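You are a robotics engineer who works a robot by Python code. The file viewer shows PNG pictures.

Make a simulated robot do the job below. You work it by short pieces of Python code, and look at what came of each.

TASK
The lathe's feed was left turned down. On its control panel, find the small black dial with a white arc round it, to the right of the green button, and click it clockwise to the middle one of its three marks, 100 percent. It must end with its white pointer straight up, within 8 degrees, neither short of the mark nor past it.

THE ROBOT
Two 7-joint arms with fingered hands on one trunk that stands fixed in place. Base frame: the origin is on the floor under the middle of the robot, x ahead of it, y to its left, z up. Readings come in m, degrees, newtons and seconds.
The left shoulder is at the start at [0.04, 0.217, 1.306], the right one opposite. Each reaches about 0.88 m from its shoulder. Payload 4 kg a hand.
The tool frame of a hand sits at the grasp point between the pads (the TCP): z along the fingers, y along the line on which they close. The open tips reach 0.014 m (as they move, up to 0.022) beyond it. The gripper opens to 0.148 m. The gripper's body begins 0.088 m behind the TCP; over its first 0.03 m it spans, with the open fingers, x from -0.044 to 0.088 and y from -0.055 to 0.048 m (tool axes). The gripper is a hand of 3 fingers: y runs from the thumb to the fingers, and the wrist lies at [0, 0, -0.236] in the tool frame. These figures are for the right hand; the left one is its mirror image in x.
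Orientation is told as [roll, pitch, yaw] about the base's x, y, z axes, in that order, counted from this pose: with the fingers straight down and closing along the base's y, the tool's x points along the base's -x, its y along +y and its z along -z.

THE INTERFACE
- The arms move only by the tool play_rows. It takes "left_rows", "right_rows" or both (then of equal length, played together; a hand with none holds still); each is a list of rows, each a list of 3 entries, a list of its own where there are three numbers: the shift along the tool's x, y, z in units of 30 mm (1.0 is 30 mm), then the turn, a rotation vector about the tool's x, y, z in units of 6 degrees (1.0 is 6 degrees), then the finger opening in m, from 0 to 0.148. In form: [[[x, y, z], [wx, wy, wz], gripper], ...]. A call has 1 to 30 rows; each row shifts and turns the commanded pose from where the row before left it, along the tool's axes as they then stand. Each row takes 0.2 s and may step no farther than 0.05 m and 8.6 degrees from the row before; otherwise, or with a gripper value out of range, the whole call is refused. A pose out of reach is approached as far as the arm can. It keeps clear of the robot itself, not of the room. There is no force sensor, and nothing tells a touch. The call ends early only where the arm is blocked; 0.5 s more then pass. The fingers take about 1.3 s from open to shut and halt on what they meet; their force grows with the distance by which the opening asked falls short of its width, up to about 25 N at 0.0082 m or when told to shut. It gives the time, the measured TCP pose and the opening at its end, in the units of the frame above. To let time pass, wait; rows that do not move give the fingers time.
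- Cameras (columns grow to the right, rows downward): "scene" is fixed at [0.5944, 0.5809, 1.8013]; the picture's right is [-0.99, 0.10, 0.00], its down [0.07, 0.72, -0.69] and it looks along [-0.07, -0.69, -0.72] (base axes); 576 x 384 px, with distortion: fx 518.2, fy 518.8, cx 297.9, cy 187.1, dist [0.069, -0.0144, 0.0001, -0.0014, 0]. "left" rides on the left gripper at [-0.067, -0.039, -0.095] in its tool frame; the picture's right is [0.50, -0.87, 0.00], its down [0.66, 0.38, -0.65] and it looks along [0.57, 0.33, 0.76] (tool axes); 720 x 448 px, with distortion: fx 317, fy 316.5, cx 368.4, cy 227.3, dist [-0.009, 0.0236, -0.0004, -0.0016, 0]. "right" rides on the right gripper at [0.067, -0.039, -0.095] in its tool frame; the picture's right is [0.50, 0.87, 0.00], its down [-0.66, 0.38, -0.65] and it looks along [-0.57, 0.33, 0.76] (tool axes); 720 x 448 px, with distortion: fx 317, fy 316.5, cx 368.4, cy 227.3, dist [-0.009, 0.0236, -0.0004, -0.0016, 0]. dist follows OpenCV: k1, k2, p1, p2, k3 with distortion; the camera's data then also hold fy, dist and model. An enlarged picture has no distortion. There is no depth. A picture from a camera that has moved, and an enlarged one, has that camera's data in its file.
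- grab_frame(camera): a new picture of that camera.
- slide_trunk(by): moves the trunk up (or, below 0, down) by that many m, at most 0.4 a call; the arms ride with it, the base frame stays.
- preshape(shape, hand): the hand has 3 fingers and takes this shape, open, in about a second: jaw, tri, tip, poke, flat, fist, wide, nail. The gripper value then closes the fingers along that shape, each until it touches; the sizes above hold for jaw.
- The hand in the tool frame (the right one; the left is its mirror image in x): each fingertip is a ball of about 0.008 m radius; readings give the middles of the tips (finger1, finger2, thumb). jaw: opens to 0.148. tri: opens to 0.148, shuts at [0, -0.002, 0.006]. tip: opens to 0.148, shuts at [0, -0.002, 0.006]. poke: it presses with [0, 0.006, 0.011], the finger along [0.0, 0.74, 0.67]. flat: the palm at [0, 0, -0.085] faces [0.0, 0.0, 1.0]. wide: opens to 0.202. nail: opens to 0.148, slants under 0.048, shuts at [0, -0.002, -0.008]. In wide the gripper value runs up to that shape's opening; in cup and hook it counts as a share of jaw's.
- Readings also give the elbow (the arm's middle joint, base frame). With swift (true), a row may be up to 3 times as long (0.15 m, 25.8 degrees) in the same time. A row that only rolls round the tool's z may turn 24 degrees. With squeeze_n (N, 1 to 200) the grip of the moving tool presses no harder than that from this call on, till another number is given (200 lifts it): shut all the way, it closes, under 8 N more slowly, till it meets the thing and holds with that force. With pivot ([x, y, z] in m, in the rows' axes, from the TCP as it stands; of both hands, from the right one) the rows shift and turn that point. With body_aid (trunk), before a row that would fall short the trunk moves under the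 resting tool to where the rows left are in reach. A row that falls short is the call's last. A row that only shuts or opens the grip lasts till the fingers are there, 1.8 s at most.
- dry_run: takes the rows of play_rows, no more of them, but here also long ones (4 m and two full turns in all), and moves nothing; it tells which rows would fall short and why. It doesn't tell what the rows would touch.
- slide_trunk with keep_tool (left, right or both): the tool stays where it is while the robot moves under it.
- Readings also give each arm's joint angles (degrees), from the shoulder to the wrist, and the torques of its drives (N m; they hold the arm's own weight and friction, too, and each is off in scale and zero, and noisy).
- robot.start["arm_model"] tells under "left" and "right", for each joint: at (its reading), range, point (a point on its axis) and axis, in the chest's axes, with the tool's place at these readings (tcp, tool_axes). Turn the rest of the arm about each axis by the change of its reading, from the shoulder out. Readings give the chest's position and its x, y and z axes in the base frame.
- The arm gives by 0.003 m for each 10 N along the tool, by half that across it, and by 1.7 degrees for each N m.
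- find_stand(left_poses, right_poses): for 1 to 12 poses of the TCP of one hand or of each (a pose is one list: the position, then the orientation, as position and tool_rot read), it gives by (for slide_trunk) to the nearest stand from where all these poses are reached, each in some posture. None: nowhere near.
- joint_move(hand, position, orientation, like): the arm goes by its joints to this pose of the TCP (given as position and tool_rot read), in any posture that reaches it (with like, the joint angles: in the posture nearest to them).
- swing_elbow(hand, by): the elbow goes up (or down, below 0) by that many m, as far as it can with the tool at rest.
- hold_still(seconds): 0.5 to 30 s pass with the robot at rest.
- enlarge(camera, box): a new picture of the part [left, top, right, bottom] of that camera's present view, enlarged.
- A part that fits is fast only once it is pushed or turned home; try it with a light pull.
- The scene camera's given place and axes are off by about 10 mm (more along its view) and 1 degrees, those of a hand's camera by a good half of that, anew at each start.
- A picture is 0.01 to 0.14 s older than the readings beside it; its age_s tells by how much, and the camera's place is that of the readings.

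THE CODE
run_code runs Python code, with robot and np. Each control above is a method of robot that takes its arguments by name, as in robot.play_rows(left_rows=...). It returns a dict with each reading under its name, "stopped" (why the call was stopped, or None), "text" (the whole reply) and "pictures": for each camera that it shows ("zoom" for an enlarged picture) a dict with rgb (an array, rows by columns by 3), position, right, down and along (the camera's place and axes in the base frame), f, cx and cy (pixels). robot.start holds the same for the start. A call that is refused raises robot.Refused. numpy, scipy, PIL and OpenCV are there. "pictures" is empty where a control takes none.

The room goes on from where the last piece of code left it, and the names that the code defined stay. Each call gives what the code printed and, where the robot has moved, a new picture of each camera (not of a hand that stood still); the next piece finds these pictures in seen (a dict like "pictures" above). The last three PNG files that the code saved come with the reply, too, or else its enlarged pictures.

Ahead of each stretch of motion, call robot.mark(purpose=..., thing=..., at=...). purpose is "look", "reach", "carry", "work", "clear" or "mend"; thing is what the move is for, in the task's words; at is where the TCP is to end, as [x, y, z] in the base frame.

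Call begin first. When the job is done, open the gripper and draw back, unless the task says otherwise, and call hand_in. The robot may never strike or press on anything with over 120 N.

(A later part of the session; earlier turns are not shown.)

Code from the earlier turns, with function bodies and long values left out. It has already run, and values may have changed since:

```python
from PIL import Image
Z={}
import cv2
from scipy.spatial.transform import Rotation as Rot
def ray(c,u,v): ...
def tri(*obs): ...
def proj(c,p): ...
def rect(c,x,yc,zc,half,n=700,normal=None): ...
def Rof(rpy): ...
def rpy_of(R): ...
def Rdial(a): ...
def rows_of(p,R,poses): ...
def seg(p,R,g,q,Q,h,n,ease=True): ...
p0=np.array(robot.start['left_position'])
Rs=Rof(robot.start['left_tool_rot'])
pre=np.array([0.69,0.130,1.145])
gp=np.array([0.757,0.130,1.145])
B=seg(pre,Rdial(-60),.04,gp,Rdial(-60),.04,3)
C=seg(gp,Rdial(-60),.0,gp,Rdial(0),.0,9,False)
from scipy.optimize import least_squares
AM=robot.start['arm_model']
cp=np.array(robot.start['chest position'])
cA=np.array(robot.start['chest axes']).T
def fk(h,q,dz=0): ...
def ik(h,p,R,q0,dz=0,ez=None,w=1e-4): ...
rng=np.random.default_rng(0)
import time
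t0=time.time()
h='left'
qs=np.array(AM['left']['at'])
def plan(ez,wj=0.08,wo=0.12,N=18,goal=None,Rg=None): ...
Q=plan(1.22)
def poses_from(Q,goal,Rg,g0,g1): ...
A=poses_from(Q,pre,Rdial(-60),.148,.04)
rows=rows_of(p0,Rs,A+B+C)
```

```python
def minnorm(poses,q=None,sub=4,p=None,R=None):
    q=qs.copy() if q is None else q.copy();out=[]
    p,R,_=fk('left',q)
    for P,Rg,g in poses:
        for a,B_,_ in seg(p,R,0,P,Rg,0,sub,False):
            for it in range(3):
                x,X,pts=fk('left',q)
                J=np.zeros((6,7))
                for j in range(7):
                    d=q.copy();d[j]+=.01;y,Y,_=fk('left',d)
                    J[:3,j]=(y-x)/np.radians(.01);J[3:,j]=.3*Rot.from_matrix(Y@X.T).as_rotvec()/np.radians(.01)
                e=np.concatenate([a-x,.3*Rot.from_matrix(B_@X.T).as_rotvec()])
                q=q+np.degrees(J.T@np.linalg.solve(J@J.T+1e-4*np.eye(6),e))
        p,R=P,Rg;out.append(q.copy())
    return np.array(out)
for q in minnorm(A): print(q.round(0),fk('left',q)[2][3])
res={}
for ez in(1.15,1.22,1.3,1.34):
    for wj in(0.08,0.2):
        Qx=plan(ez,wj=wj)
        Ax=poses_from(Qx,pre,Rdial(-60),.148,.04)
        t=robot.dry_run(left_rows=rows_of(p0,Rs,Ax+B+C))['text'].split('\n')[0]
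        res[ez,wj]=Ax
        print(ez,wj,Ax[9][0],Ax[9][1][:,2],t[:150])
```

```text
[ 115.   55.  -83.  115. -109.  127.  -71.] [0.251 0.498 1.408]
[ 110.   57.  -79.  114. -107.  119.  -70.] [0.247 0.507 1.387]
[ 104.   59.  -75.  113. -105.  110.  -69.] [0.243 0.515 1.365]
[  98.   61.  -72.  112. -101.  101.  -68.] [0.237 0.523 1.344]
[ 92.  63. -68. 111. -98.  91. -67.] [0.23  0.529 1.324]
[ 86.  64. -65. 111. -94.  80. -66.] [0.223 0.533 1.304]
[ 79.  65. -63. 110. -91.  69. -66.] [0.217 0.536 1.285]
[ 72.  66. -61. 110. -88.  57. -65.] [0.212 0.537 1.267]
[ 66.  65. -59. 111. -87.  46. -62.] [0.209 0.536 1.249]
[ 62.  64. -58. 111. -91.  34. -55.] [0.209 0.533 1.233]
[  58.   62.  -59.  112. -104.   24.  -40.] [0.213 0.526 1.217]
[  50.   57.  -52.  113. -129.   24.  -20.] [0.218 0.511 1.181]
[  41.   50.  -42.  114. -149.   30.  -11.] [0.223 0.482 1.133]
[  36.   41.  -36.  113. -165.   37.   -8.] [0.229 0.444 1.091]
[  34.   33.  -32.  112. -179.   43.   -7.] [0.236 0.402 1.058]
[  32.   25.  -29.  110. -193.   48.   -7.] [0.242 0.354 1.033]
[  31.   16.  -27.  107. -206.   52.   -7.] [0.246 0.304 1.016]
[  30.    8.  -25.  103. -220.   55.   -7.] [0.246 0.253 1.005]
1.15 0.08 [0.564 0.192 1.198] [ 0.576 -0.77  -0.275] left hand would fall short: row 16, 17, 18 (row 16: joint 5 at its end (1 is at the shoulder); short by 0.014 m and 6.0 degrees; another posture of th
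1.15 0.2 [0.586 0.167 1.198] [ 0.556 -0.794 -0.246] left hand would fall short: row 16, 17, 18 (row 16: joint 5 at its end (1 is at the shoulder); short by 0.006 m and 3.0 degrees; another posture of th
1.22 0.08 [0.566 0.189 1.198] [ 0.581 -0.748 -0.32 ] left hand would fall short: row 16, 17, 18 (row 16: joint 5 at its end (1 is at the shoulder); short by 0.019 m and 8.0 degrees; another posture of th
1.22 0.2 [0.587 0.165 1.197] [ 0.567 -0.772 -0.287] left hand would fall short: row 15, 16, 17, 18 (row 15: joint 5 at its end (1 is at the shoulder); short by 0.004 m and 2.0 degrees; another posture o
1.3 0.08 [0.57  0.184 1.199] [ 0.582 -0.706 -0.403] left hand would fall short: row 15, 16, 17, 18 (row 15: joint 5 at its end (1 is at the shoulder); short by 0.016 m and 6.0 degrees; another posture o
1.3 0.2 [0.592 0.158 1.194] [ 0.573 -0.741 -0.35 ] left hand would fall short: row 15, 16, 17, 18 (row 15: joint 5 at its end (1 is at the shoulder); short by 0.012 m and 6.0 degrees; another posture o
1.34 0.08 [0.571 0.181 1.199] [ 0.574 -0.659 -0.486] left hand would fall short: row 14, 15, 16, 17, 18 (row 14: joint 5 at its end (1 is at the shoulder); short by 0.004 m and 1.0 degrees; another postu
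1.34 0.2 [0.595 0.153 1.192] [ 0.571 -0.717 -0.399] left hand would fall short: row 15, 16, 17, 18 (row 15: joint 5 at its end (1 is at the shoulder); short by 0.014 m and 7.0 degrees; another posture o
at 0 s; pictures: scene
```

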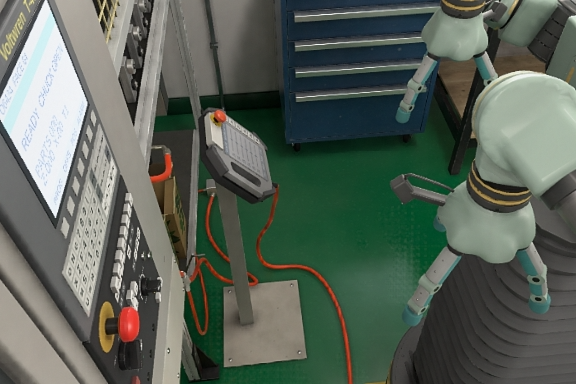

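```python
m=AM['left'];AX=np.array(m['axis']);AX/=np.linalg.norm(AX,axis=1)[:,None];PT=np.array(m['point']);AT=np.array(m['at'])
def fkb(Q):
    n=len(Q);R=np.tile(np.eye(3),(n,1,1));t=np.zeros((n,3));ps=[];ax=[]
    for i in range(7):
        ps.append(R@PT[i]+t);ax.append(R@AX[i])
        Ri=Rot.from_rotvec(np.outer(np.radians(Q[:,i]-AT[i]),AX[i])).as_matrix()
        t=np.einsum('nij,nj->ni',R,PT[i]-Ri@PT[i])+t;R=R@Ri
    P=R@np.array(m['tcp'])+t;ps=np.stack(ps,1);ax=np.stack(ax,1)
    J=np.concatenate([np.cross(ax,P[:,None]-ps),ax],2).transpose(0,2,1)
    return P@cA.T+cp,cA@R@np.array(m['tool_axes']).T,J,ps@cA.T+cp
def nullv(J):
    N=np.stack([(-1)**j*np.linalg.det(np.delete(J,j,2)) for j in range(7)],1)
    return N/np.linalg.norm(N,axis=1)[:,None]
def plan2(wj=0.08,wo=0.12,wn=1.0,N=20,goal=pre,Rg=Rdial(-60),init=None):
    ts=np.linspace(0,1,N+1)
    basis=np.stack([ts]+[np.sin(np.pi*k*ts) for k in(1,2,3,4)],1)
    def path(c): return qs+basis@c.reshape(5,7)
    def f(c):
        Q=path(c);P,Rm,J,_=fkb(Q);Rr=Rot.from_matrix(Rm)
        dq=np.radians(np.diff(Q,axis=0));nv=nullv(fkb((Q[1:]+Q[:-1])/2)[2])
        return np.concatenate([np.diff(P,axis=0).ravel(),wo*(Rr[:-1].inv()*Rr[1:]).as_rotvec().ravel(),wj*dq.ravel(),wn*(nv*dq).sum(1),
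            20*(P[-1]-goal),5*Rot.from_matrix(Rm[-1]@Rg.T).as_rotvec()])
    c0=np.zeros(35);c0[:7]=np.array([60,31,-78,103,-1,-82,-98])-qs
    s=least_squares(f,c0,max_nfev=100)
    return path(s.x)
plans={}
for wj in(0.05,0.1,0.2):
    Qx=plan2(wj=wj);plans[wj]=Qx
    Ax=poses_from(Qx,pre,Rdial(-60),.148,.04)
    P,Rm,J,ps=fkb(Qx)
    print('wj',wj,'len',np.linalg.norm(np.diff(P,axis=0),axis=1).sum())
    for i in range(0,21,2):print(Qx[i].round(0),P[i],Rm[i][:,2],ps[i,3])
    rows=rows_of(p0,Rs,Ax+[(gp,Rdial(-60),.04),(gp,Rdial(0),0)])
    print(max(np.linalg.norm(r[1])*6 for r in rows[:20]))
    print(robot.dry_run(left_rows=rows)['text'])
```

```text
wj 0.05 len 0.37981224565989763
[ 120.   53.  -86.  117. -110.  134.  -71.] [0.37  0.252 1.287] [ 0.003 -0.001 -1.   ] [0.25  0.489 1.432]
[ 109.   62.  -76.  116. -103.  115.  -71.] [0.406 0.253 1.271] [ 0.128 -0.301 -0.945] [0.223 0.526 1.375]
[ 96.  70. -69. 115. -92.  92. -75.] [0.433 0.25  1.255] [ 0.228 -0.556 -0.8  ] [0.188 0.55  1.331]
[ 82.  75. -67. 115. -78.  66. -82.] [0.46  0.237 1.238] [ 0.325 -0.741 -0.587] [0.16  0.562 1.301]
[ 69.  76. -65. 116. -66.  40. -86.] [0.495 0.227 1.221] [ 0.469 -0.803 -0.368] [0.15  0.564 1.278]
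[ 60.  74. -65. 117. -60.  17. -85.] [0.531 0.217 1.205] [ 0.613 -0.768 -0.185] [0.158 0.559 1.252]
[ 54.  68. -65. 116. -58.  -2. -81.] [0.562 0.2   1.193] [ 0.715 -0.699 -0.023] [0.179 0.543 1.219]
[ 50.  60. -68. 114. -52. -20. -82.] [0.592 0.18  1.178] [ 0.797 -0.594  0.107] [0.208 0.517 1.183]
[ 50.  50. -70. 110. -41. -38. -89.] [0.628 0.164 1.162] [ 0.887 -0.428  0.172] [0.241 0.479 1.15 ]
[ 51.  40. -70. 106. -24. -57. -99.] [0.666 0.151 1.153] [ 0.968 -0.206  0.145] [0.278 0.429 1.126]
[  53.   29.  -67.  103.   -5.  -77. -109.] [0.69  0.13  1.145] [ 1. -0.  0.] [0.313 0.369 1.115]
9.752358827007948
every row is in reach
left fingertips at the last pose, as now bent (base frame): [[0.761, 0.171, 1.219], [0.762, 0.171, 1.077], [0.761, 0.048, 1.148]]
wj 0.1 len 0.38070353852074623
[ 120.   53.  -86.  117. -110.  134.  -71.] [0.37  0.252 1.287] [ 0.003 -0.001 -1.   ] [0.25  0.489 1.432]
[ 109.   62.  -77.  116. -103.  116.  -74.] [0.403 0.255 1.271] [ 0.114 -0.295 -0.949] [0.222 0.526 1.377]
[ 97.  70. -71. 114. -92.  95. -81.] [0.43  0.254 1.255] [ 0.195 -0.546 -0.815] [0.19  0.549 1.335]
[ 84.  74. -68. 112. -77.  73. -89.] [0.459 0.244 1.238] [ 0.267 -0.741 -0.616] [0.167 0.559 1.305]
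[ 72.  75. -66. 111. -63.  50. -96.] [0.494 0.233 1.222] [ 0.389 -0.83  -0.4  ] [0.159 0.561 1.28 ]
[ 61.  73. -63. 112. -53.  29. -98.] [0.53  0.221 1.209] [ 0.535 -0.816 -0.221] [0.165 0.556 1.254]
[ 54.  67. -62. 113. -49.   9. -97.] [0.564 0.203 1.195] [ 0.664 -0.745 -0.071] [0.182 0.543 1.22 ]
[ 48.  59. -62. 112. -46. -11. -95.] [0.596 0.182 1.179] [ 0.777 -0.627  0.066] [0.206 0.516 1.178]
[ 46.  50. -63. 110. -39. -32. -97.] [0.631 0.165 1.164] [ 0.882 -0.444  0.159] [0.235 0.476 1.137]
[  47.   39.  -63.  106.  -25.  -53. -104.] [0.666 0.152 1.155] [ 0.966 -0.208  0.151] [0.269 0.423 1.108]
[  49.   28.  -61.  103.   -6.  -74. -114.] [0.69  0.13  1.145] [ 1. -0.  0.] [0.304 0.361 1.098]
9.798733873991166
every row is in reach
left fingertips at the last pose, as now bent (base frame): [[0.761, 0.171, 1.219], [0.761, 0.171, 1.077], [0.761, 0.048, 1.148]]
wj 0.2 len 0.3813631106273448
[ 120.   53.  -86.  117. -110.  134.  -71.] [0.37  0.252 1.287] [ 0.003 -0.001 -1.   ] [0.25  0.489 1.432]
[ 110.   63.  -78.  115. -102.  116.  -78.] [0.4   0.256 1.27 ] [ 0.087 -0.3   -0.95 ] [0.221 0.526 1.378]
[ 98.  70. -73. 113. -91.  97. -85.] [0.427 0.257 1.254] [ 0.164 -0.547 -0.821] [0.19  0.549 1.337]
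[ 87.  74. -70. 110. -77.  76. -93.] [0.457 0.247 1.239] [ 0.237 -0.736 -0.634] [0.171 0.558 1.309]
[  75.   74.  -68.  109.  -63.   55. -100.] [0.493 0.233 1.226] [ 0.347 -0.836 -0.426] [0.167 0.559 1.284]
[  65.   71.  -65.  109.  -53.   35. -104.] [0.533 0.217 1.214] [ 0.488 -0.839 -0.241] [0.175 0.553 1.256]
[  56.   66.  -62.  109.  -47.   14. -103.] [0.572 0.199 1.199] [ 0.63  -0.772 -0.084] [0.193 0.538 1.22 ]
[  49.   58.  -61.  109.  -44.   -7. -101.] [0.609 0.178 1.182] [ 0.762 -0.645  0.058] [0.215 0.51  1.176]
[  46.   48.  -61.  108.  -37.  -29. -102.] [0.641 0.161 1.168] [ 0.879 -0.449  0.159] [0.241 0.469 1.132]
[  46.   37.  -61.  105.  -24.  -51. -107.] [0.671 0.149 1.159] [ 0.966 -0.207  0.153] [0.27  0.416 1.103]
[  48.   27.  -59.  103.   -7.  -73. -116.] [0.69  0.13  1.145] [ 1.    -0.001  0.001] [0.301 0.357 1.09 ]
10.197289060262666
every row is in reach
left fingertips at the last pose, as now bent (base frame): [[0.761, 0.171, 1.219], [0.762, 0.171, 1.077], [0.761, 0.048, 1.148]]
at 0 s; pictures: scene
```

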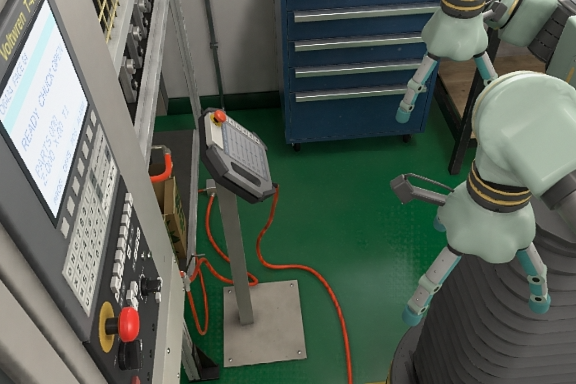

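```python
Qd=plan2(wj=0.05,N=60)
P,Rm,J,ps=fkb(Qd);Rr=Rot.from_matrix(Rm)
ang=np.r_[0,np.cumsum(np.degrees((Rr[:-1].inv()*Rr[1:]).magnitude()))];print(ang[-1])
n=int(np.ceil(ang[-1]/8.1))+2
w=np.ones(n);w[[0,-1]]=.45;w[[1,-2]]=.8
sa=np.r_[0,np.cumsum(w)]/w.sum()*ang[-1]
Qr=np.stack([np.interp(sa,ang,Qd[:,j]) for j in range(7)],1)
A=poses_from(Qr,pre,Rdial(-60),.148,.04)
rowsA=rows_of(p0,Rs,A)
print(n,max(np.linalg.norm(r[1])*6 for r in rowsA))
t=robot.dry_run(left_rows=rows_of(p0,Rs,A+[(gp,Rdial(-60),.04),(gp,Rdial(0),0),(gp,Rdial(12),0)]))['text'];print(t)
if t.startswith('every row'):
    robot.mark(purpose='reach',thing='small black feed dial',at=pre.tolist())
    r=robot.play_rows(left_rows=rowsA);print(r['text'])
    cur=(pre.copy(),Rdial(-60))
```

```text
147.50580250301542
21 7.574879417403245
every row is in reach
left fingertips at the last pose, as now bent (base frame): [[0.761, 0.155, 1.226], [0.762, 0.185, 1.087], [0.762, 0.05, 1.131]]
time_s: 5.5
left_position: [0.6872, 0.1307, 1.1477]
left_tool_rot: [-90.1, -29.9, 90.0]
left_gripper_width: 0.0384
left_shape: jaw
left_fingertips: [[-0.0235, 0.0139, 0.0055], [0.0236, 0.0137, 0.0062], [-0.0002, -0.028, 0.0059]]
left_joint angles: [54.0, 29.9, -68.7, 104.9, -3.8, -79.1, -106.7]
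left_joint torques: [15.28, 2.62, 5.32, 3.21, -0.76, -0.22, 0.02]
left_elbow: [0.3116, 0.3743, 1.1232]
right_position: [0.3015, -0.0856, 1.2898]
right_tool_rot: [-0.1, 0.3, 0.1]
right_gripper_width: 0.1478
right_shape: jaw
right_fingertips: [[0.0707, 0.0415, 0.0057], [-0.0708, 0.0408, 0.0057], [0.0008, -0.0818, 0.0062]]
right_joint angles: [109.8, 24.3, -64.4, 124.3, -104.2, 133.6, 149.8]
right_joint torques: [13.47, -0.06, 4.14, -2.96, 0.09, 0.0, 0.23]
right_elbow: [0.3589, -0.3416, 1.4374]
left joints allow a turn about the tool's z of: [130.0, -190.0]
trunk travel left (down, up): [-0.475, 0.031]
chest position: [0.0042, -0.0003, 1.307]
chest axes: [[1.0, 0.0, -0.0044], [0.0, 1.0, -0.0002], [0.0044, 0.0002, 1.0]]
at 6 s; pictures: scene, left
```

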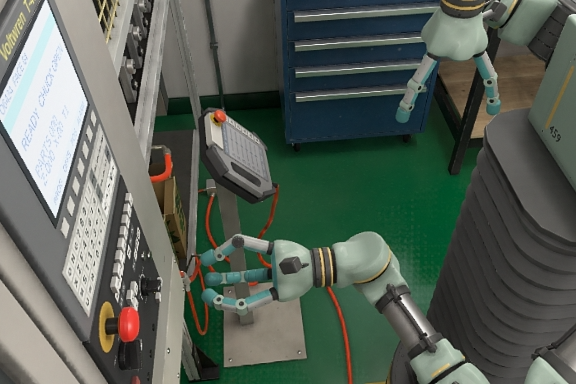

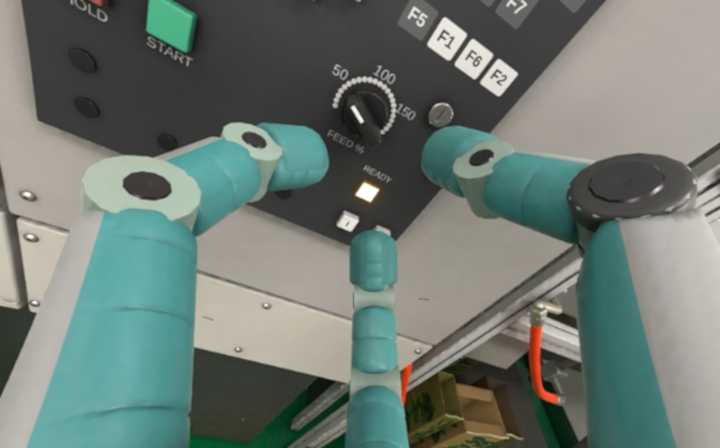

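```python
L0=seen['left'];S1=seen['scene']
print({a:b for a,b in L0.items() if a!='rgb'})
Z['l1']=robot.enlarge(camera='left',box=[305,55,435,160])['pictures']['zoom']
Z['l2']=robot.enlarge(camera='left',box=[230,60,520,300])['pictures']['zoom']
Z['s3']=robot.enlarge(camera='scene',box=[125,230,260,320])['pictures']['zoom']
for k in('l1','l2','s3'): print(k,Z[k]['f'],Z[k]['cx'],Z[k]['cy'],Z[k]['rgb'].shape)
```

```text
{'position': array([0.593, 0.17 , 1.213]), 'right': array([-0.003, -0.864,  0.503]), 'down': array([-0.652, -0.38 , -0.656]), 'along': array([ 0.758, -0.33 , -0.562]), 'f': 317.0, 'cx': 368.4, 'cy': 227.3, 'fy': 316.5, 'dist': array([-0.009,  0.024, -0.   , -0.002,  0.   ]), 'model': 'radial', 'age_s': 0.042}
l1 1355.4 352.4 738.0 (450, 720, 3)
l2 593.0 346.9 313.4 (450, 720, 3)
s3 2221.4 735.8 -182.3 (384, 576, 3)
at 6 s; pictures: 027_zoom.png, 028_zoom.png, 029_zoom.png
```

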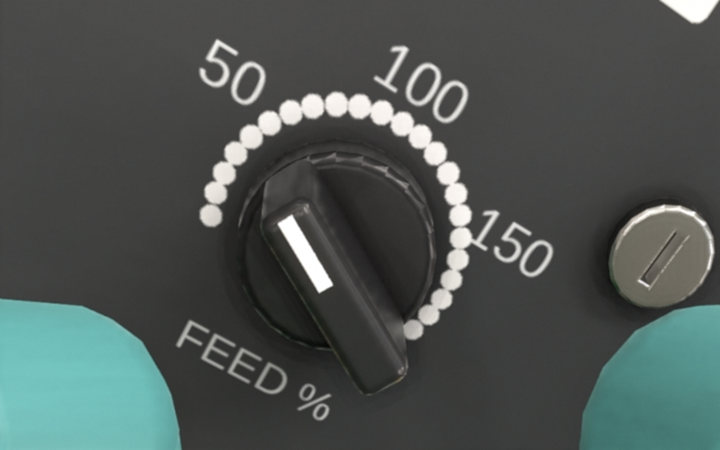

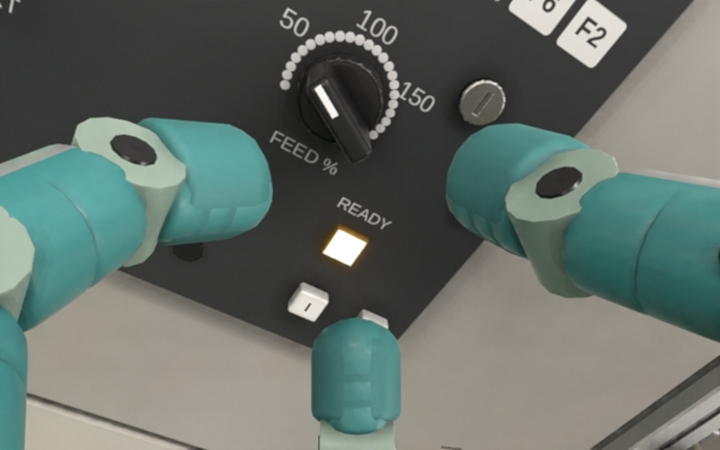

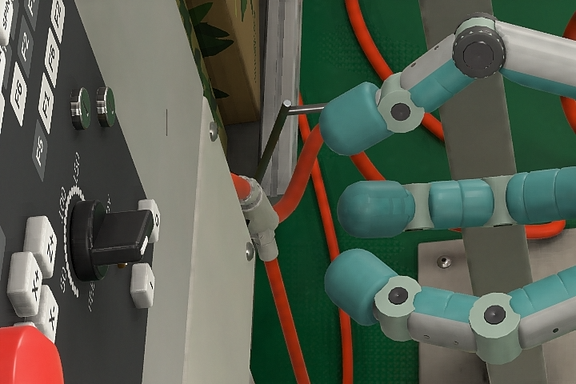

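```python
np.set_printoptions(precision=4)
pm=np.array(r['left_position']);Rm_=Rof(r['left_tool_rot'])
tipsW=np.array([pm+Rm_@t for t in r['left_fingertips']]);print(tipsW)
def over(c,pts,rad=.008,sc=1):
    im=np.ascontiguousarray(c['rgb']).copy()
    if sc!=1: im=cv2.resize(im,None,fx=sc,fy=sc,interpolation=cv2.INTER_CUBIC)
    for p in pts:
        u=proj(c,p)*sc;d=(p-c['position'])@c['along']
        cv2.circle(im,tuple(int(round(x)) for x in u),int(rad*c['f']/d*sc),(255,0,0),1);cv2.circle(im,tuple(int(round(x)) for x in u),2,(255,0,0),-1)
    return im
Image.fromarray(over(Z['l2'],tipsW,sc=2)).save('a.png');Image.fromarray(over(Z['s3'],tipsW,sc=2)).save('b.png')
F={'100':[('s1',195,117),('r1',333,407),('l1',421,85)],'150':[('s1',222,58),('r1',233,320),('l1',512,243)],
'I':[('s1',354,281),('r0',254,113),('l2',308,306)],
'ptr_in':[('s1',350,190),('r1',410,253),('l1',325,289)],
'key1':[('s3',83,108),('r1',147,352),('l1',664,258)],
'enddot':[('r1',268,233),('l1',412,329)],'startdot':[('s1',221,300),('l1',211,215)]}
for k,o in F.items():
    print(k,*tri(*[(Z[a],u,v) for a,u,v in o]))
    if len(o)==3:
        print('   s+l',tri(*[(Z[a],u,v) for a,u,v in (o[0],o[2])])[0],'r+l',tri(*[(Z[a],u,v) for a,u,v in o[1:]])[0])
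Image.fromarray(np.hstack([rect(Z['l1'],.779,.13,1.145,.035),rect(Z['l1'],.755,.13,1.145,.035)])).save('c.png')
```

```text
[[0.6927 0.158  1.1474]
 [0.6934 0.1171 1.1241]
 [0.6931 0.1169 1.1721]]
100 [0.7787 0.1341 1.171 ] [0.002721736731588476, 0.004498380206684306, 0.004815516942347113]
   s+l [0.7753 0.1382 1.1754] r+l [0.786  0.1341 1.1699]
150 [0.7793 0.112  1.1591] [0.0037267492400703934, 0.0049159102901670795, 0.005516148922953212]
   s+l [0.7747 0.1175 1.1646] r+l [0.7874 0.1113 1.1578]
I [0.7749 0.103  1.0669] [0.005190739370145645, 0.004214251099892229, 0.006105474538896458]
   s+l [0.7684 0.1103 1.0776] r+l [0.7856 0.1023 1.0623]
ptr_in [0.7554 0.1371 1.1495] [0.0035130213017400018, 0.003969002387165339, 0.00473066818703164]
   s+l [0.7519 0.141  1.1544] r+l [0.7619 0.1367 1.1482]
key1 [0.7769 0.0938 1.1688] [0.003942143331503426, 0.004612999526809858, 0.005167171715713961]
   s+l [0.7724 0.0996 1.1738] r+l [0.7834 0.0925 1.1683]
enddot [0.7881 0.1171 1.1394] [0.003969259216106242, 0.003969259216106234]
startdot [0.7757 0.1554 1.1462] [0.00320270803867521, 0.003202708038675102]
at 6 s; pictures: a.png, b.png, c.png
```

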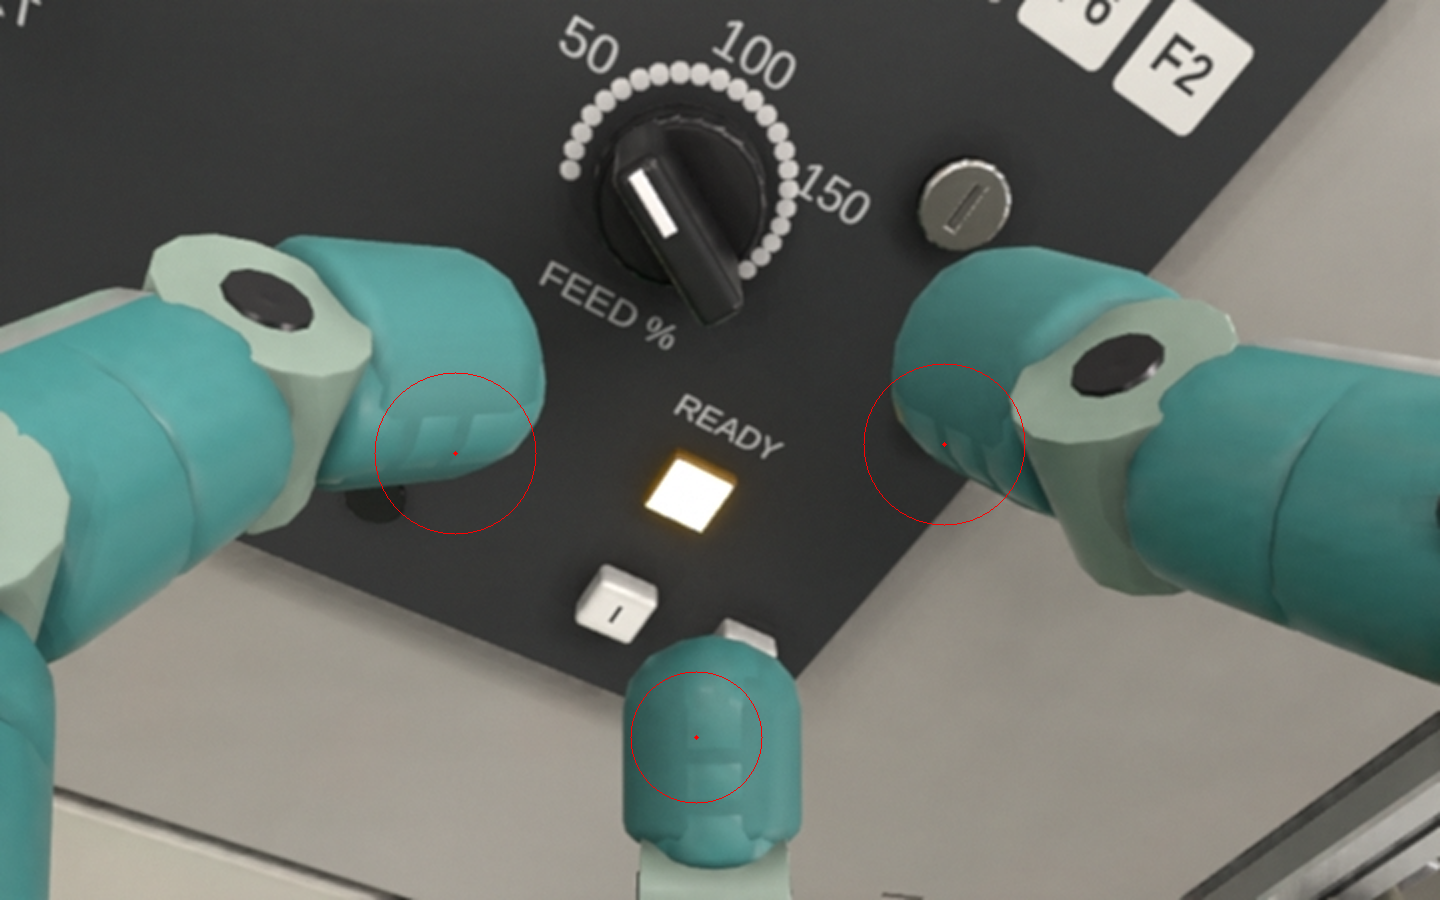

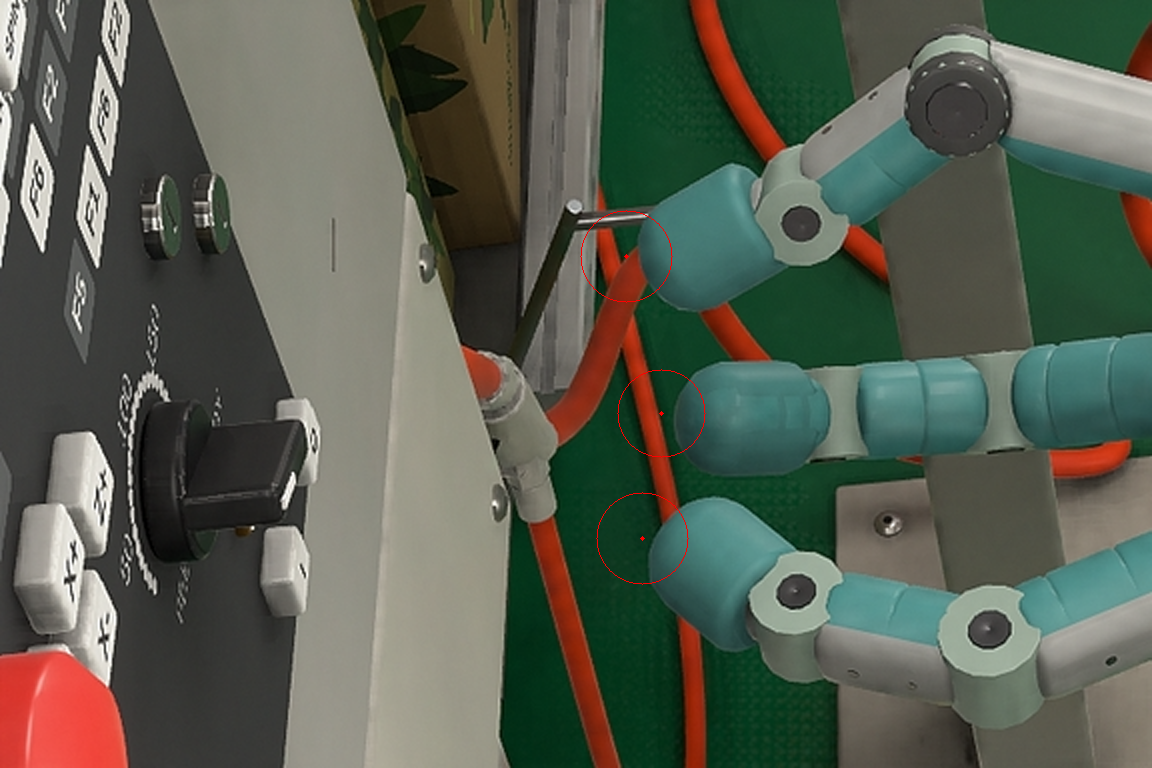

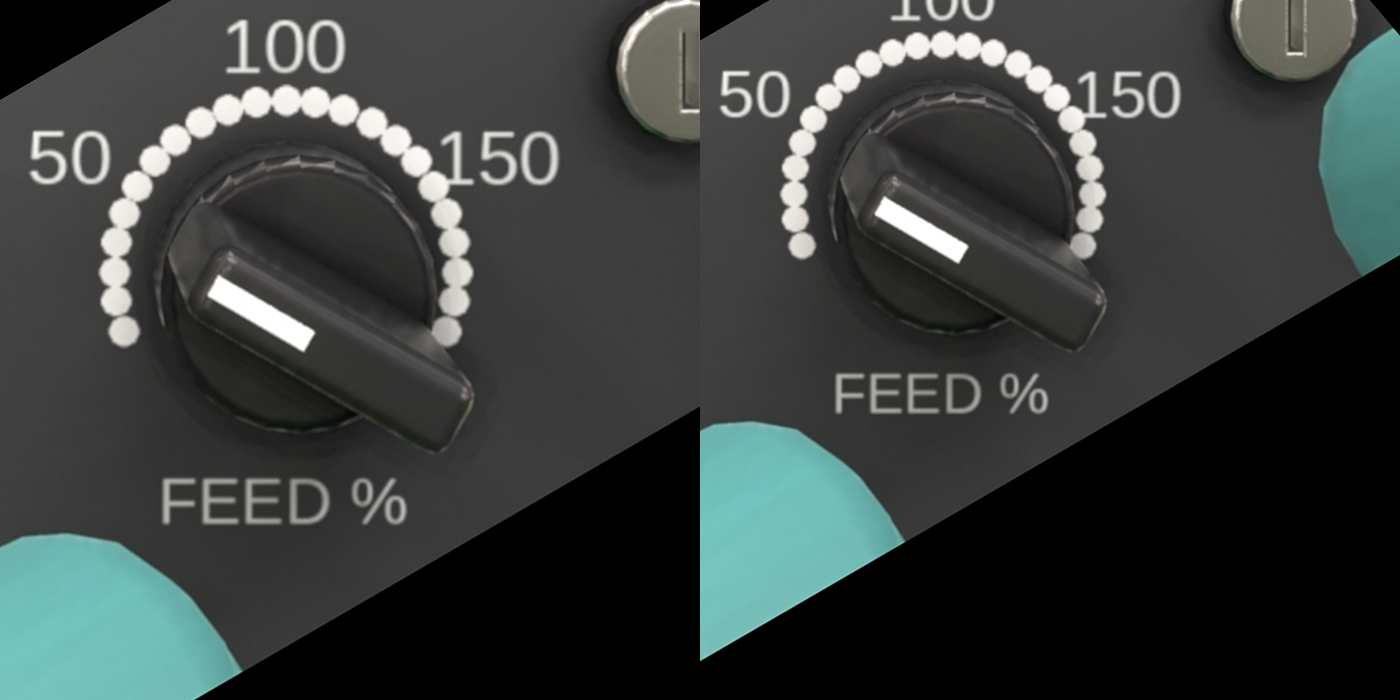

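```python
Z['s4']=robot.enlarge(camera='scene',box=[190,228,280,288])['pictures']['zoom']
Z['s5']=robot.enlarge(camera='scene',box=[190,262,280,322])['pictures']['zoom']
Z['l3']=robot.enlarge(camera='left',box=[70,80,340,250])['pictures']['zoom']
Z['l4']=robot.enlarge(camera='left',box=[410,80,710,260])['pictures']['zoom']
def up(c,sc=2): return cv2.resize(np.ascontiguousarray(c['rgb']),None,fx=sc,fy=sc,interpolation=cv2.INTER_CUBIC)
Image.fromarray(np.vstack([up(Z['s4']),up(Z['s5'])])).save('a.png')
Image.fromarray(up(Z['l3'])).save('b.png');Image.fromarray(up(Z['l4'])).save('c.png')
```

```text
at 6 s; pictures: a.png, b.png, c.png
```

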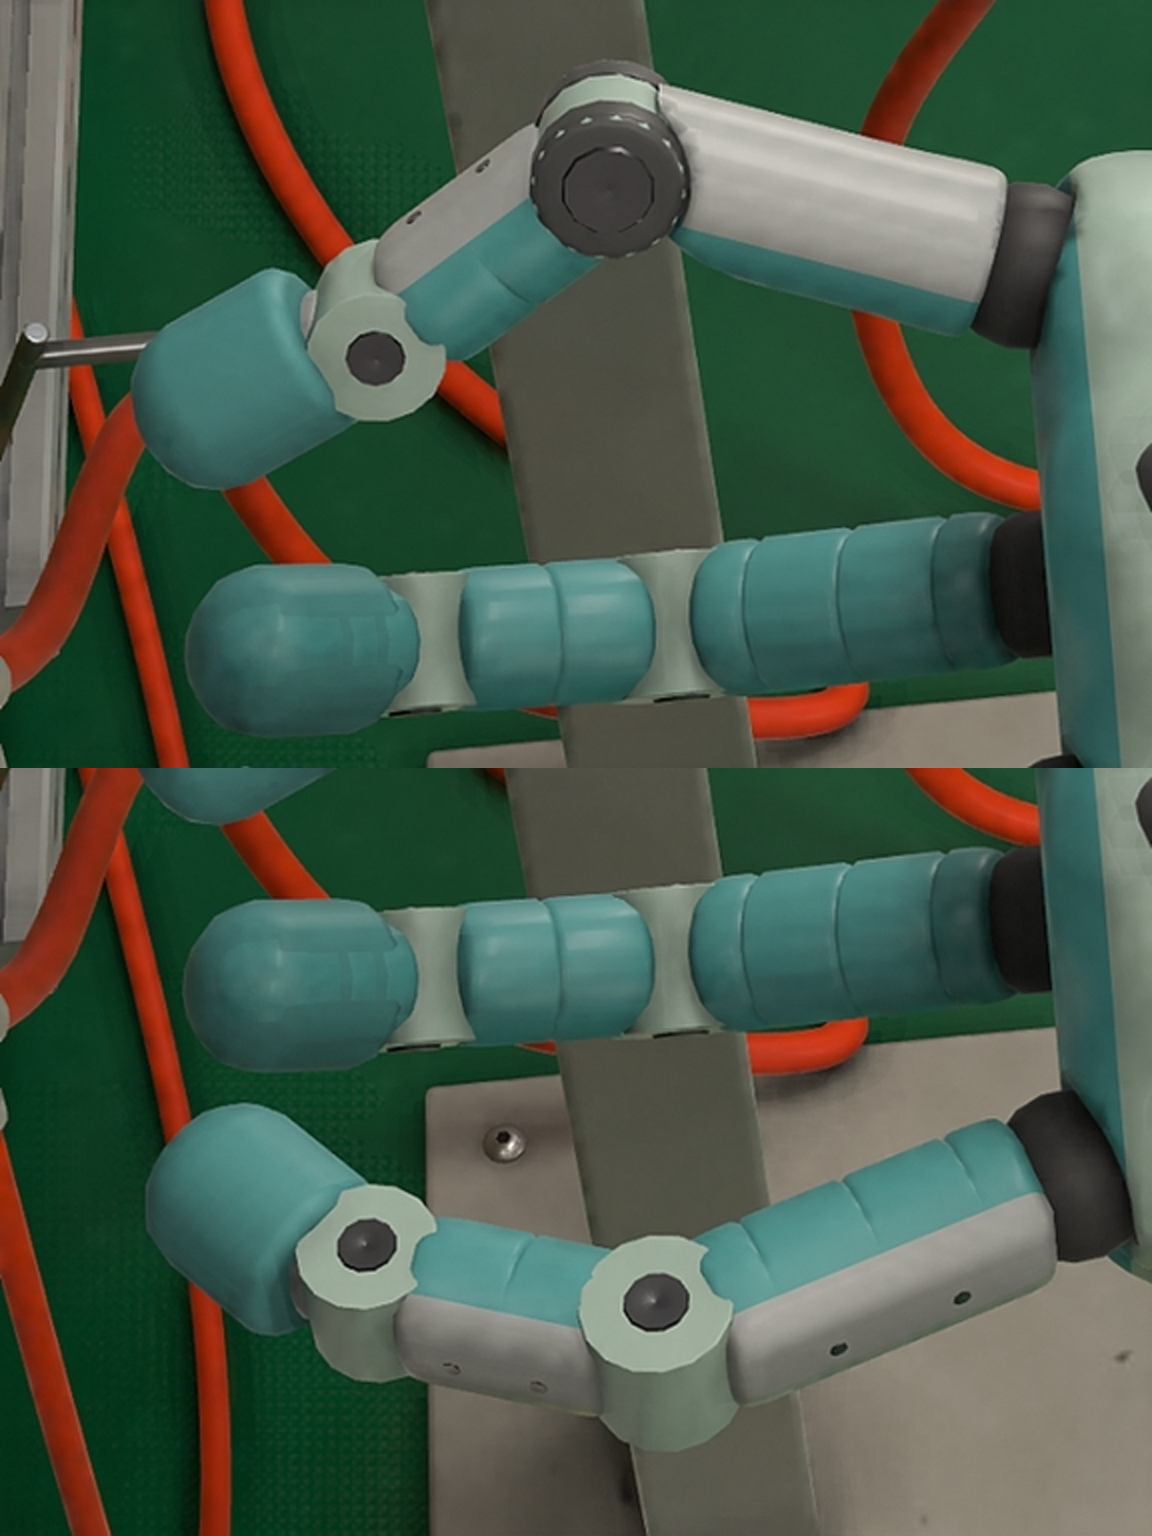

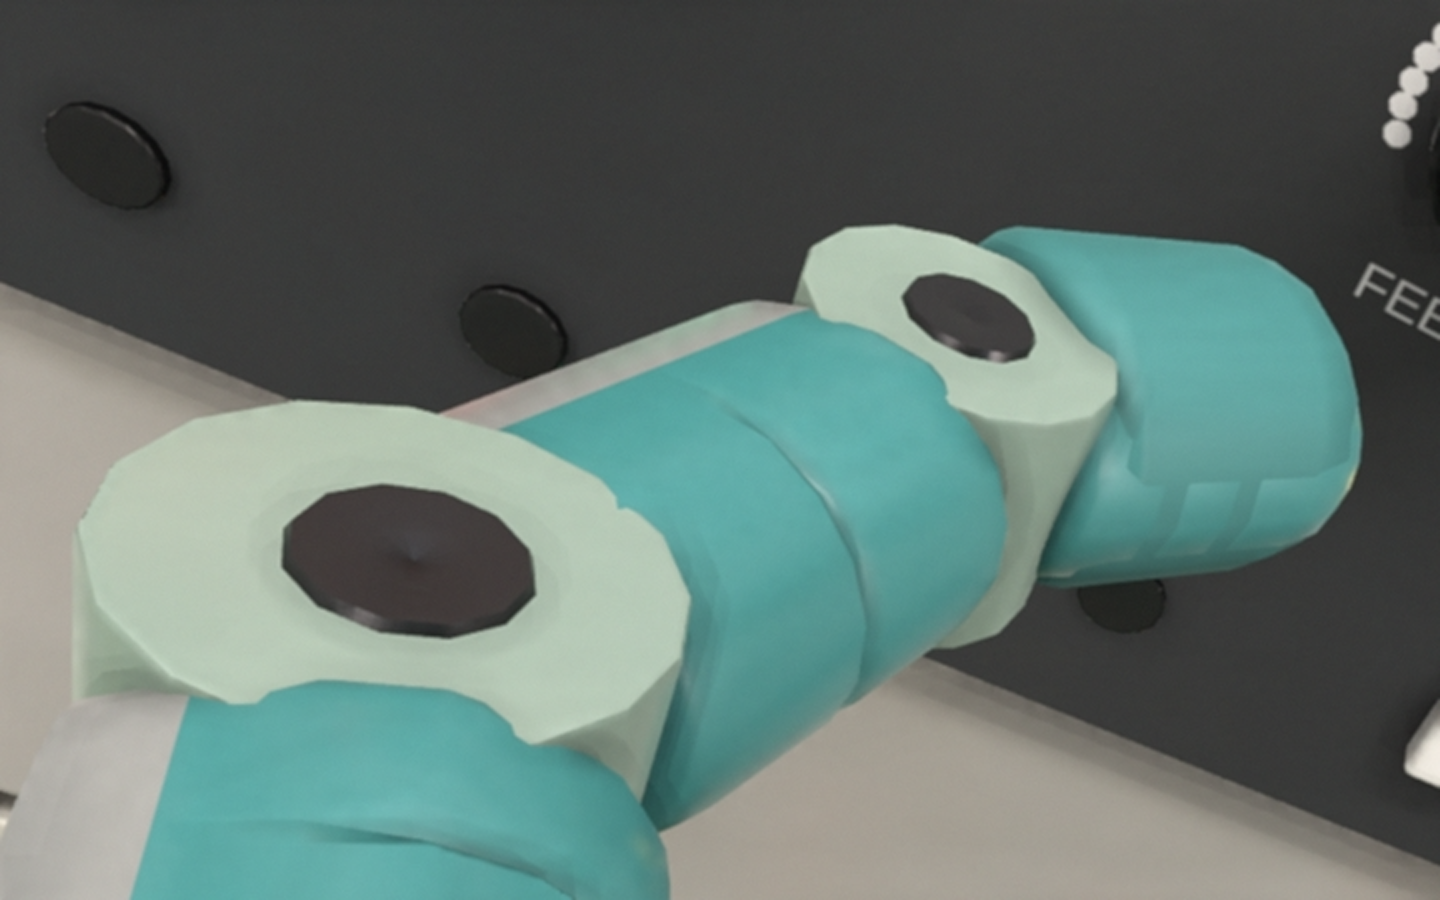

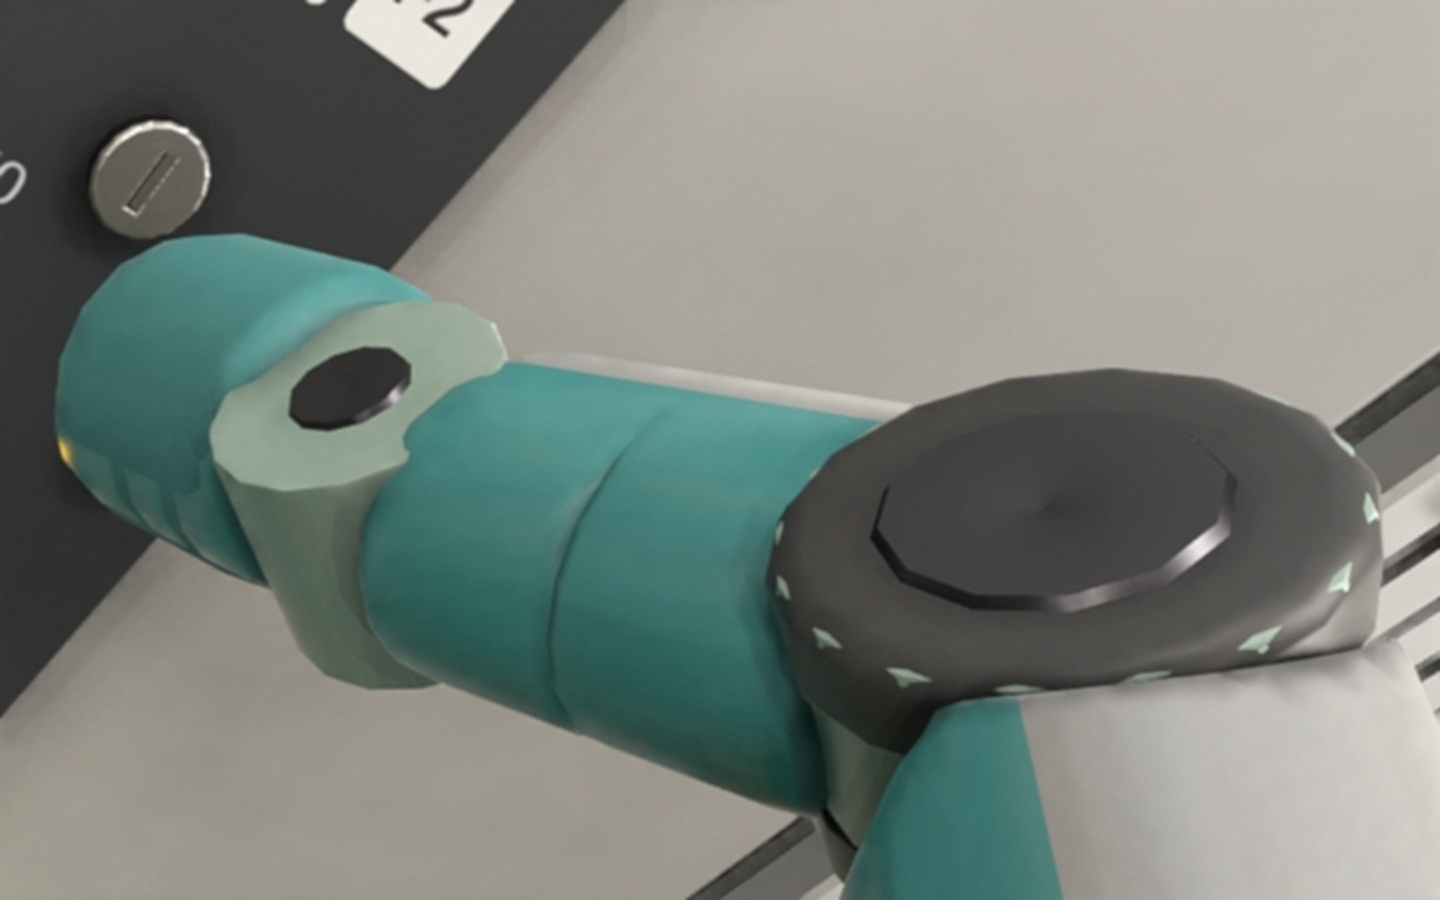

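```python
def corr(c,e):
    # e: shift (3, camera axes) and turn (3, camera axes)
    M=np.stack([c['right'],c['down'],c['along']],1);U,_,Vt=np.linalg.svd(M);M=U@Vt
    M2=M@Rot.from_rotvec(e[3:]).as_matrix()
    d=dict(c);d['position']=c['position']+M@e[:3];d['right'],d['down'],d['along']=M2.T;return d
pan={'100':[('s1',195,117),('r1',333,407),('l1',421,85)],'150':[('s1',222,58),('r1',233,320),('l1',512,243)],
'50':[('s1',197,271),('l1',232,72)],
'enddot':[('r1',268,233),('l1',412,329)],'startdot':[('s1',221,300),('l1',211,215)],
'F2':[('s3',58,19),('r0',175,357),('l2',592,35)],
'ready':[('r1',220,80),('l2',364,213)],'feed':[('r1',350,163),('l1',254,371)]}
free={'I':[('s1',358,281),('r0',255,113),('l2',308,307)],
'ptr_in':[('s1',351,191),('r1',407,250),('l1',325,289)],
'ptr_out':[('s1',343,222),('l1',286,219)],
'key1':[('s3',84,108),('r1',147,352),('l1',664,258)],
'plugA':[('s2',331,260),('l3',256,165)],'plugB':[('s2',323,351),('r0',491,179),('l3',53,77)],'plugC':[('s2',342,154),('l3',561,297)]}
az={'t':-90,'f1':150,'f2':30}
hand=[('t','d','s4',375,357),('t','m','s4',608,190),('f1','d','s5',366,476),('f1','m','s5',656,533),
('f1','d','l3',968,315),('f1','m','l3',412,555),('t','d','l4',350,385),('t','m','l4',1047,505),
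('t','tip','s4',218,400),('f2','tip','s4',273,650),('f1','tip','s5',233,424),
('f2','tip','l2',712,725),('f1','tip','l2',432,362),('t','tip','l2',1005,360)]
def hp(f,k,h):
    a=np.radians(az[f]);er=np.array([np.cos(a),np.sin(a),0]);et=np.array([-np.sin(a),np.cos(a),0])*(1 if f=='f1' else -1)
    if k=='d': v=h[0]*er+h[2]*et+[0,0,h[1]]
    elif k=='m': v=h[3]*er+(h[5] if f=='f1' else h[6])*et+[0,0,h[4]]
    else: v=h[7]*er+[0,0,h[8]]
    return pm+Rm_@v
h0=np.array([.04,-.017,.01,.055,-.05,.012,.013,.029,.004])
P0={k:tri(*[(Z[a],u,v) for a,u,v in o])[0] for k,o in {**pan,**free}.items()}
names=list(P0)
def unpack(x): return {'s':x[:6],'l':x[6:12],'r':x[12:18]},x[18:27],x[27],dict(zip(names,x[28:].reshape(-1,3)))
def resid(x,show=False):
    E,h,px,PP=unpack(x);C={k:corr(c,E[k[0]]) for k,c in Z.items()};o=[]
    for k,ob in {**pan,**free}.items():
        for a,u,v in ob:
            e=(proj(C[a],PP[k])-[u,v])/1.5;o+=list(e)
            if show and np.abs(e).max()>1.5: print(k,a,e)
        if k in pan:o.append((PP[k][0]-px)/.0003)
    for f,k,a,u,v in hand:
        e=(proj(C[a],hp(f,k,h))-[u/2,v/2])/(3 if k=='tip' else 1.5);o+=list(e)
        if show: print(f,k,a,e)
    o+=list(E['s']/[.008,.008,.015,.015,.015,.015]);o+=list(E['l']/[.005,.005,.005,.009,.009,.009]);o+=list(E['r']/[.006,.006,.006,.009,.009,.009])
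    o+=[(h[7]-.029)/.0015,(h[8]-.004)/.0015]
    return np.array(o)
x0=np.r_[np.zeros(18),h0,.785,np.concatenate([P0[k] for k in names])]
s=least_squares(resid,x0,x_scale=.01,loss='soft_l1');E,h,px,PP=unpack(s.x)
resid(s.x,True);print(s.cost,E,h,px)
for k in PP:print(k,PP[k])
sd=np.sqrt(np.diag(np.linalg.inv(s.jac.T@s.jac)));print('sd',sd[27],sd[28:31])
Cl=corr(Z['l1'],E['l'])
xt=PP['ptr_in'][0]
Image.fromarray(np.hstack([rect(Cl,px,.13,1.145,.035),rect(Cl,xt,.13,1.145,.035)])).save('c.png')
```

```text
100 s1 [-0.0582  6.5081]
100 l1 [ 1.5138 -0.1795]
150 s1 [-0.2416  1.9343]
50 s1 [-0.6046 -2.4806]
startdot s1 [-0.1686 -5.0834]
F2 s3 [ 1.5319 -2.9698]
ptr_in r1 [-0.0619 -1.5076]
ptr_out s1 [-0.1234 -2.358 ]
plugA s2 [ 1.3405 47.0798]
plugB s2 [ 3.5807 57.4376]
plugB r0 [-0.7974  2.8101]
plugC s2 [-0.4443 -2.3471]
t d s4 [-11.3639  -3.8132]
t m s4 [ 0.4233 12.6771]
f1 d s5 [ 0.624  -1.0552]
f1 m s5 [-0.8017  0.0524]
f1 d l3 [15.2423 25.537 ]
f1 m l3 [-0.8177 -0.1081]
t d l4 [19.4778 -2.7587]
t m l4 [-0.468   0.1665]
t tip s4 [-0.0934  3.2171]
f2 tip s4 [-0.1673  3.0742]
f1 tip s5 [0.5597 1.456 ]
f2 tip l2 [-0.6059 -1.3264]
f1 tip l2 [-0.1618 -0.0263]
t tip l2 [0.5494 0.728 ]
234.3350349495282 {'s': array([-0.0014,  0.004 , -0.0157,  0.0119, -0.0072,  0.0024]), 'l': array([-0.0054,  0.0062,  0.0086, -0.0016,  0.0301,  0.0035]), 'r': array([-0.0012, -0.0012,  0.002 , -0.002 , -0.0077,  0.001 ])} [ 0.0398 -0.0119  0.0048  0.054  -0.0445  0.0096  0.0107  0.0297  0.0038] 0.7904094482054527
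100 [0.7904 0.1292 1.1646]
150 [0.7904 0.1061 1.1532]
50 [0.7903 0.1521 1.1528]
enddot [0.7904 0.1118 1.135 ]
startdot [0.7904 0.1459 1.1346]
F2 [0.7905 0.0708 1.1968]
ready [0.7904 0.0978 1.1068]
feed [0.7904 0.1291 1.117 ]
I [0.7832 0.0969 1.0609]
ptr_in [0.7658 0.1316 1.1425]
ptr_out [0.7657 0.1405 1.1475]
key1 [0.7871 0.0874 1.1635]
plugA [0.7838 0.2254 1.0636]
plugB [0.7814 0.2654 1.065 ]
plugC [0.7884 0.1498 1.06  ]
sd 0.0021529086383242674 [0.0022 0.001  0.001 ]
at 6 s; pictures: c.png
```

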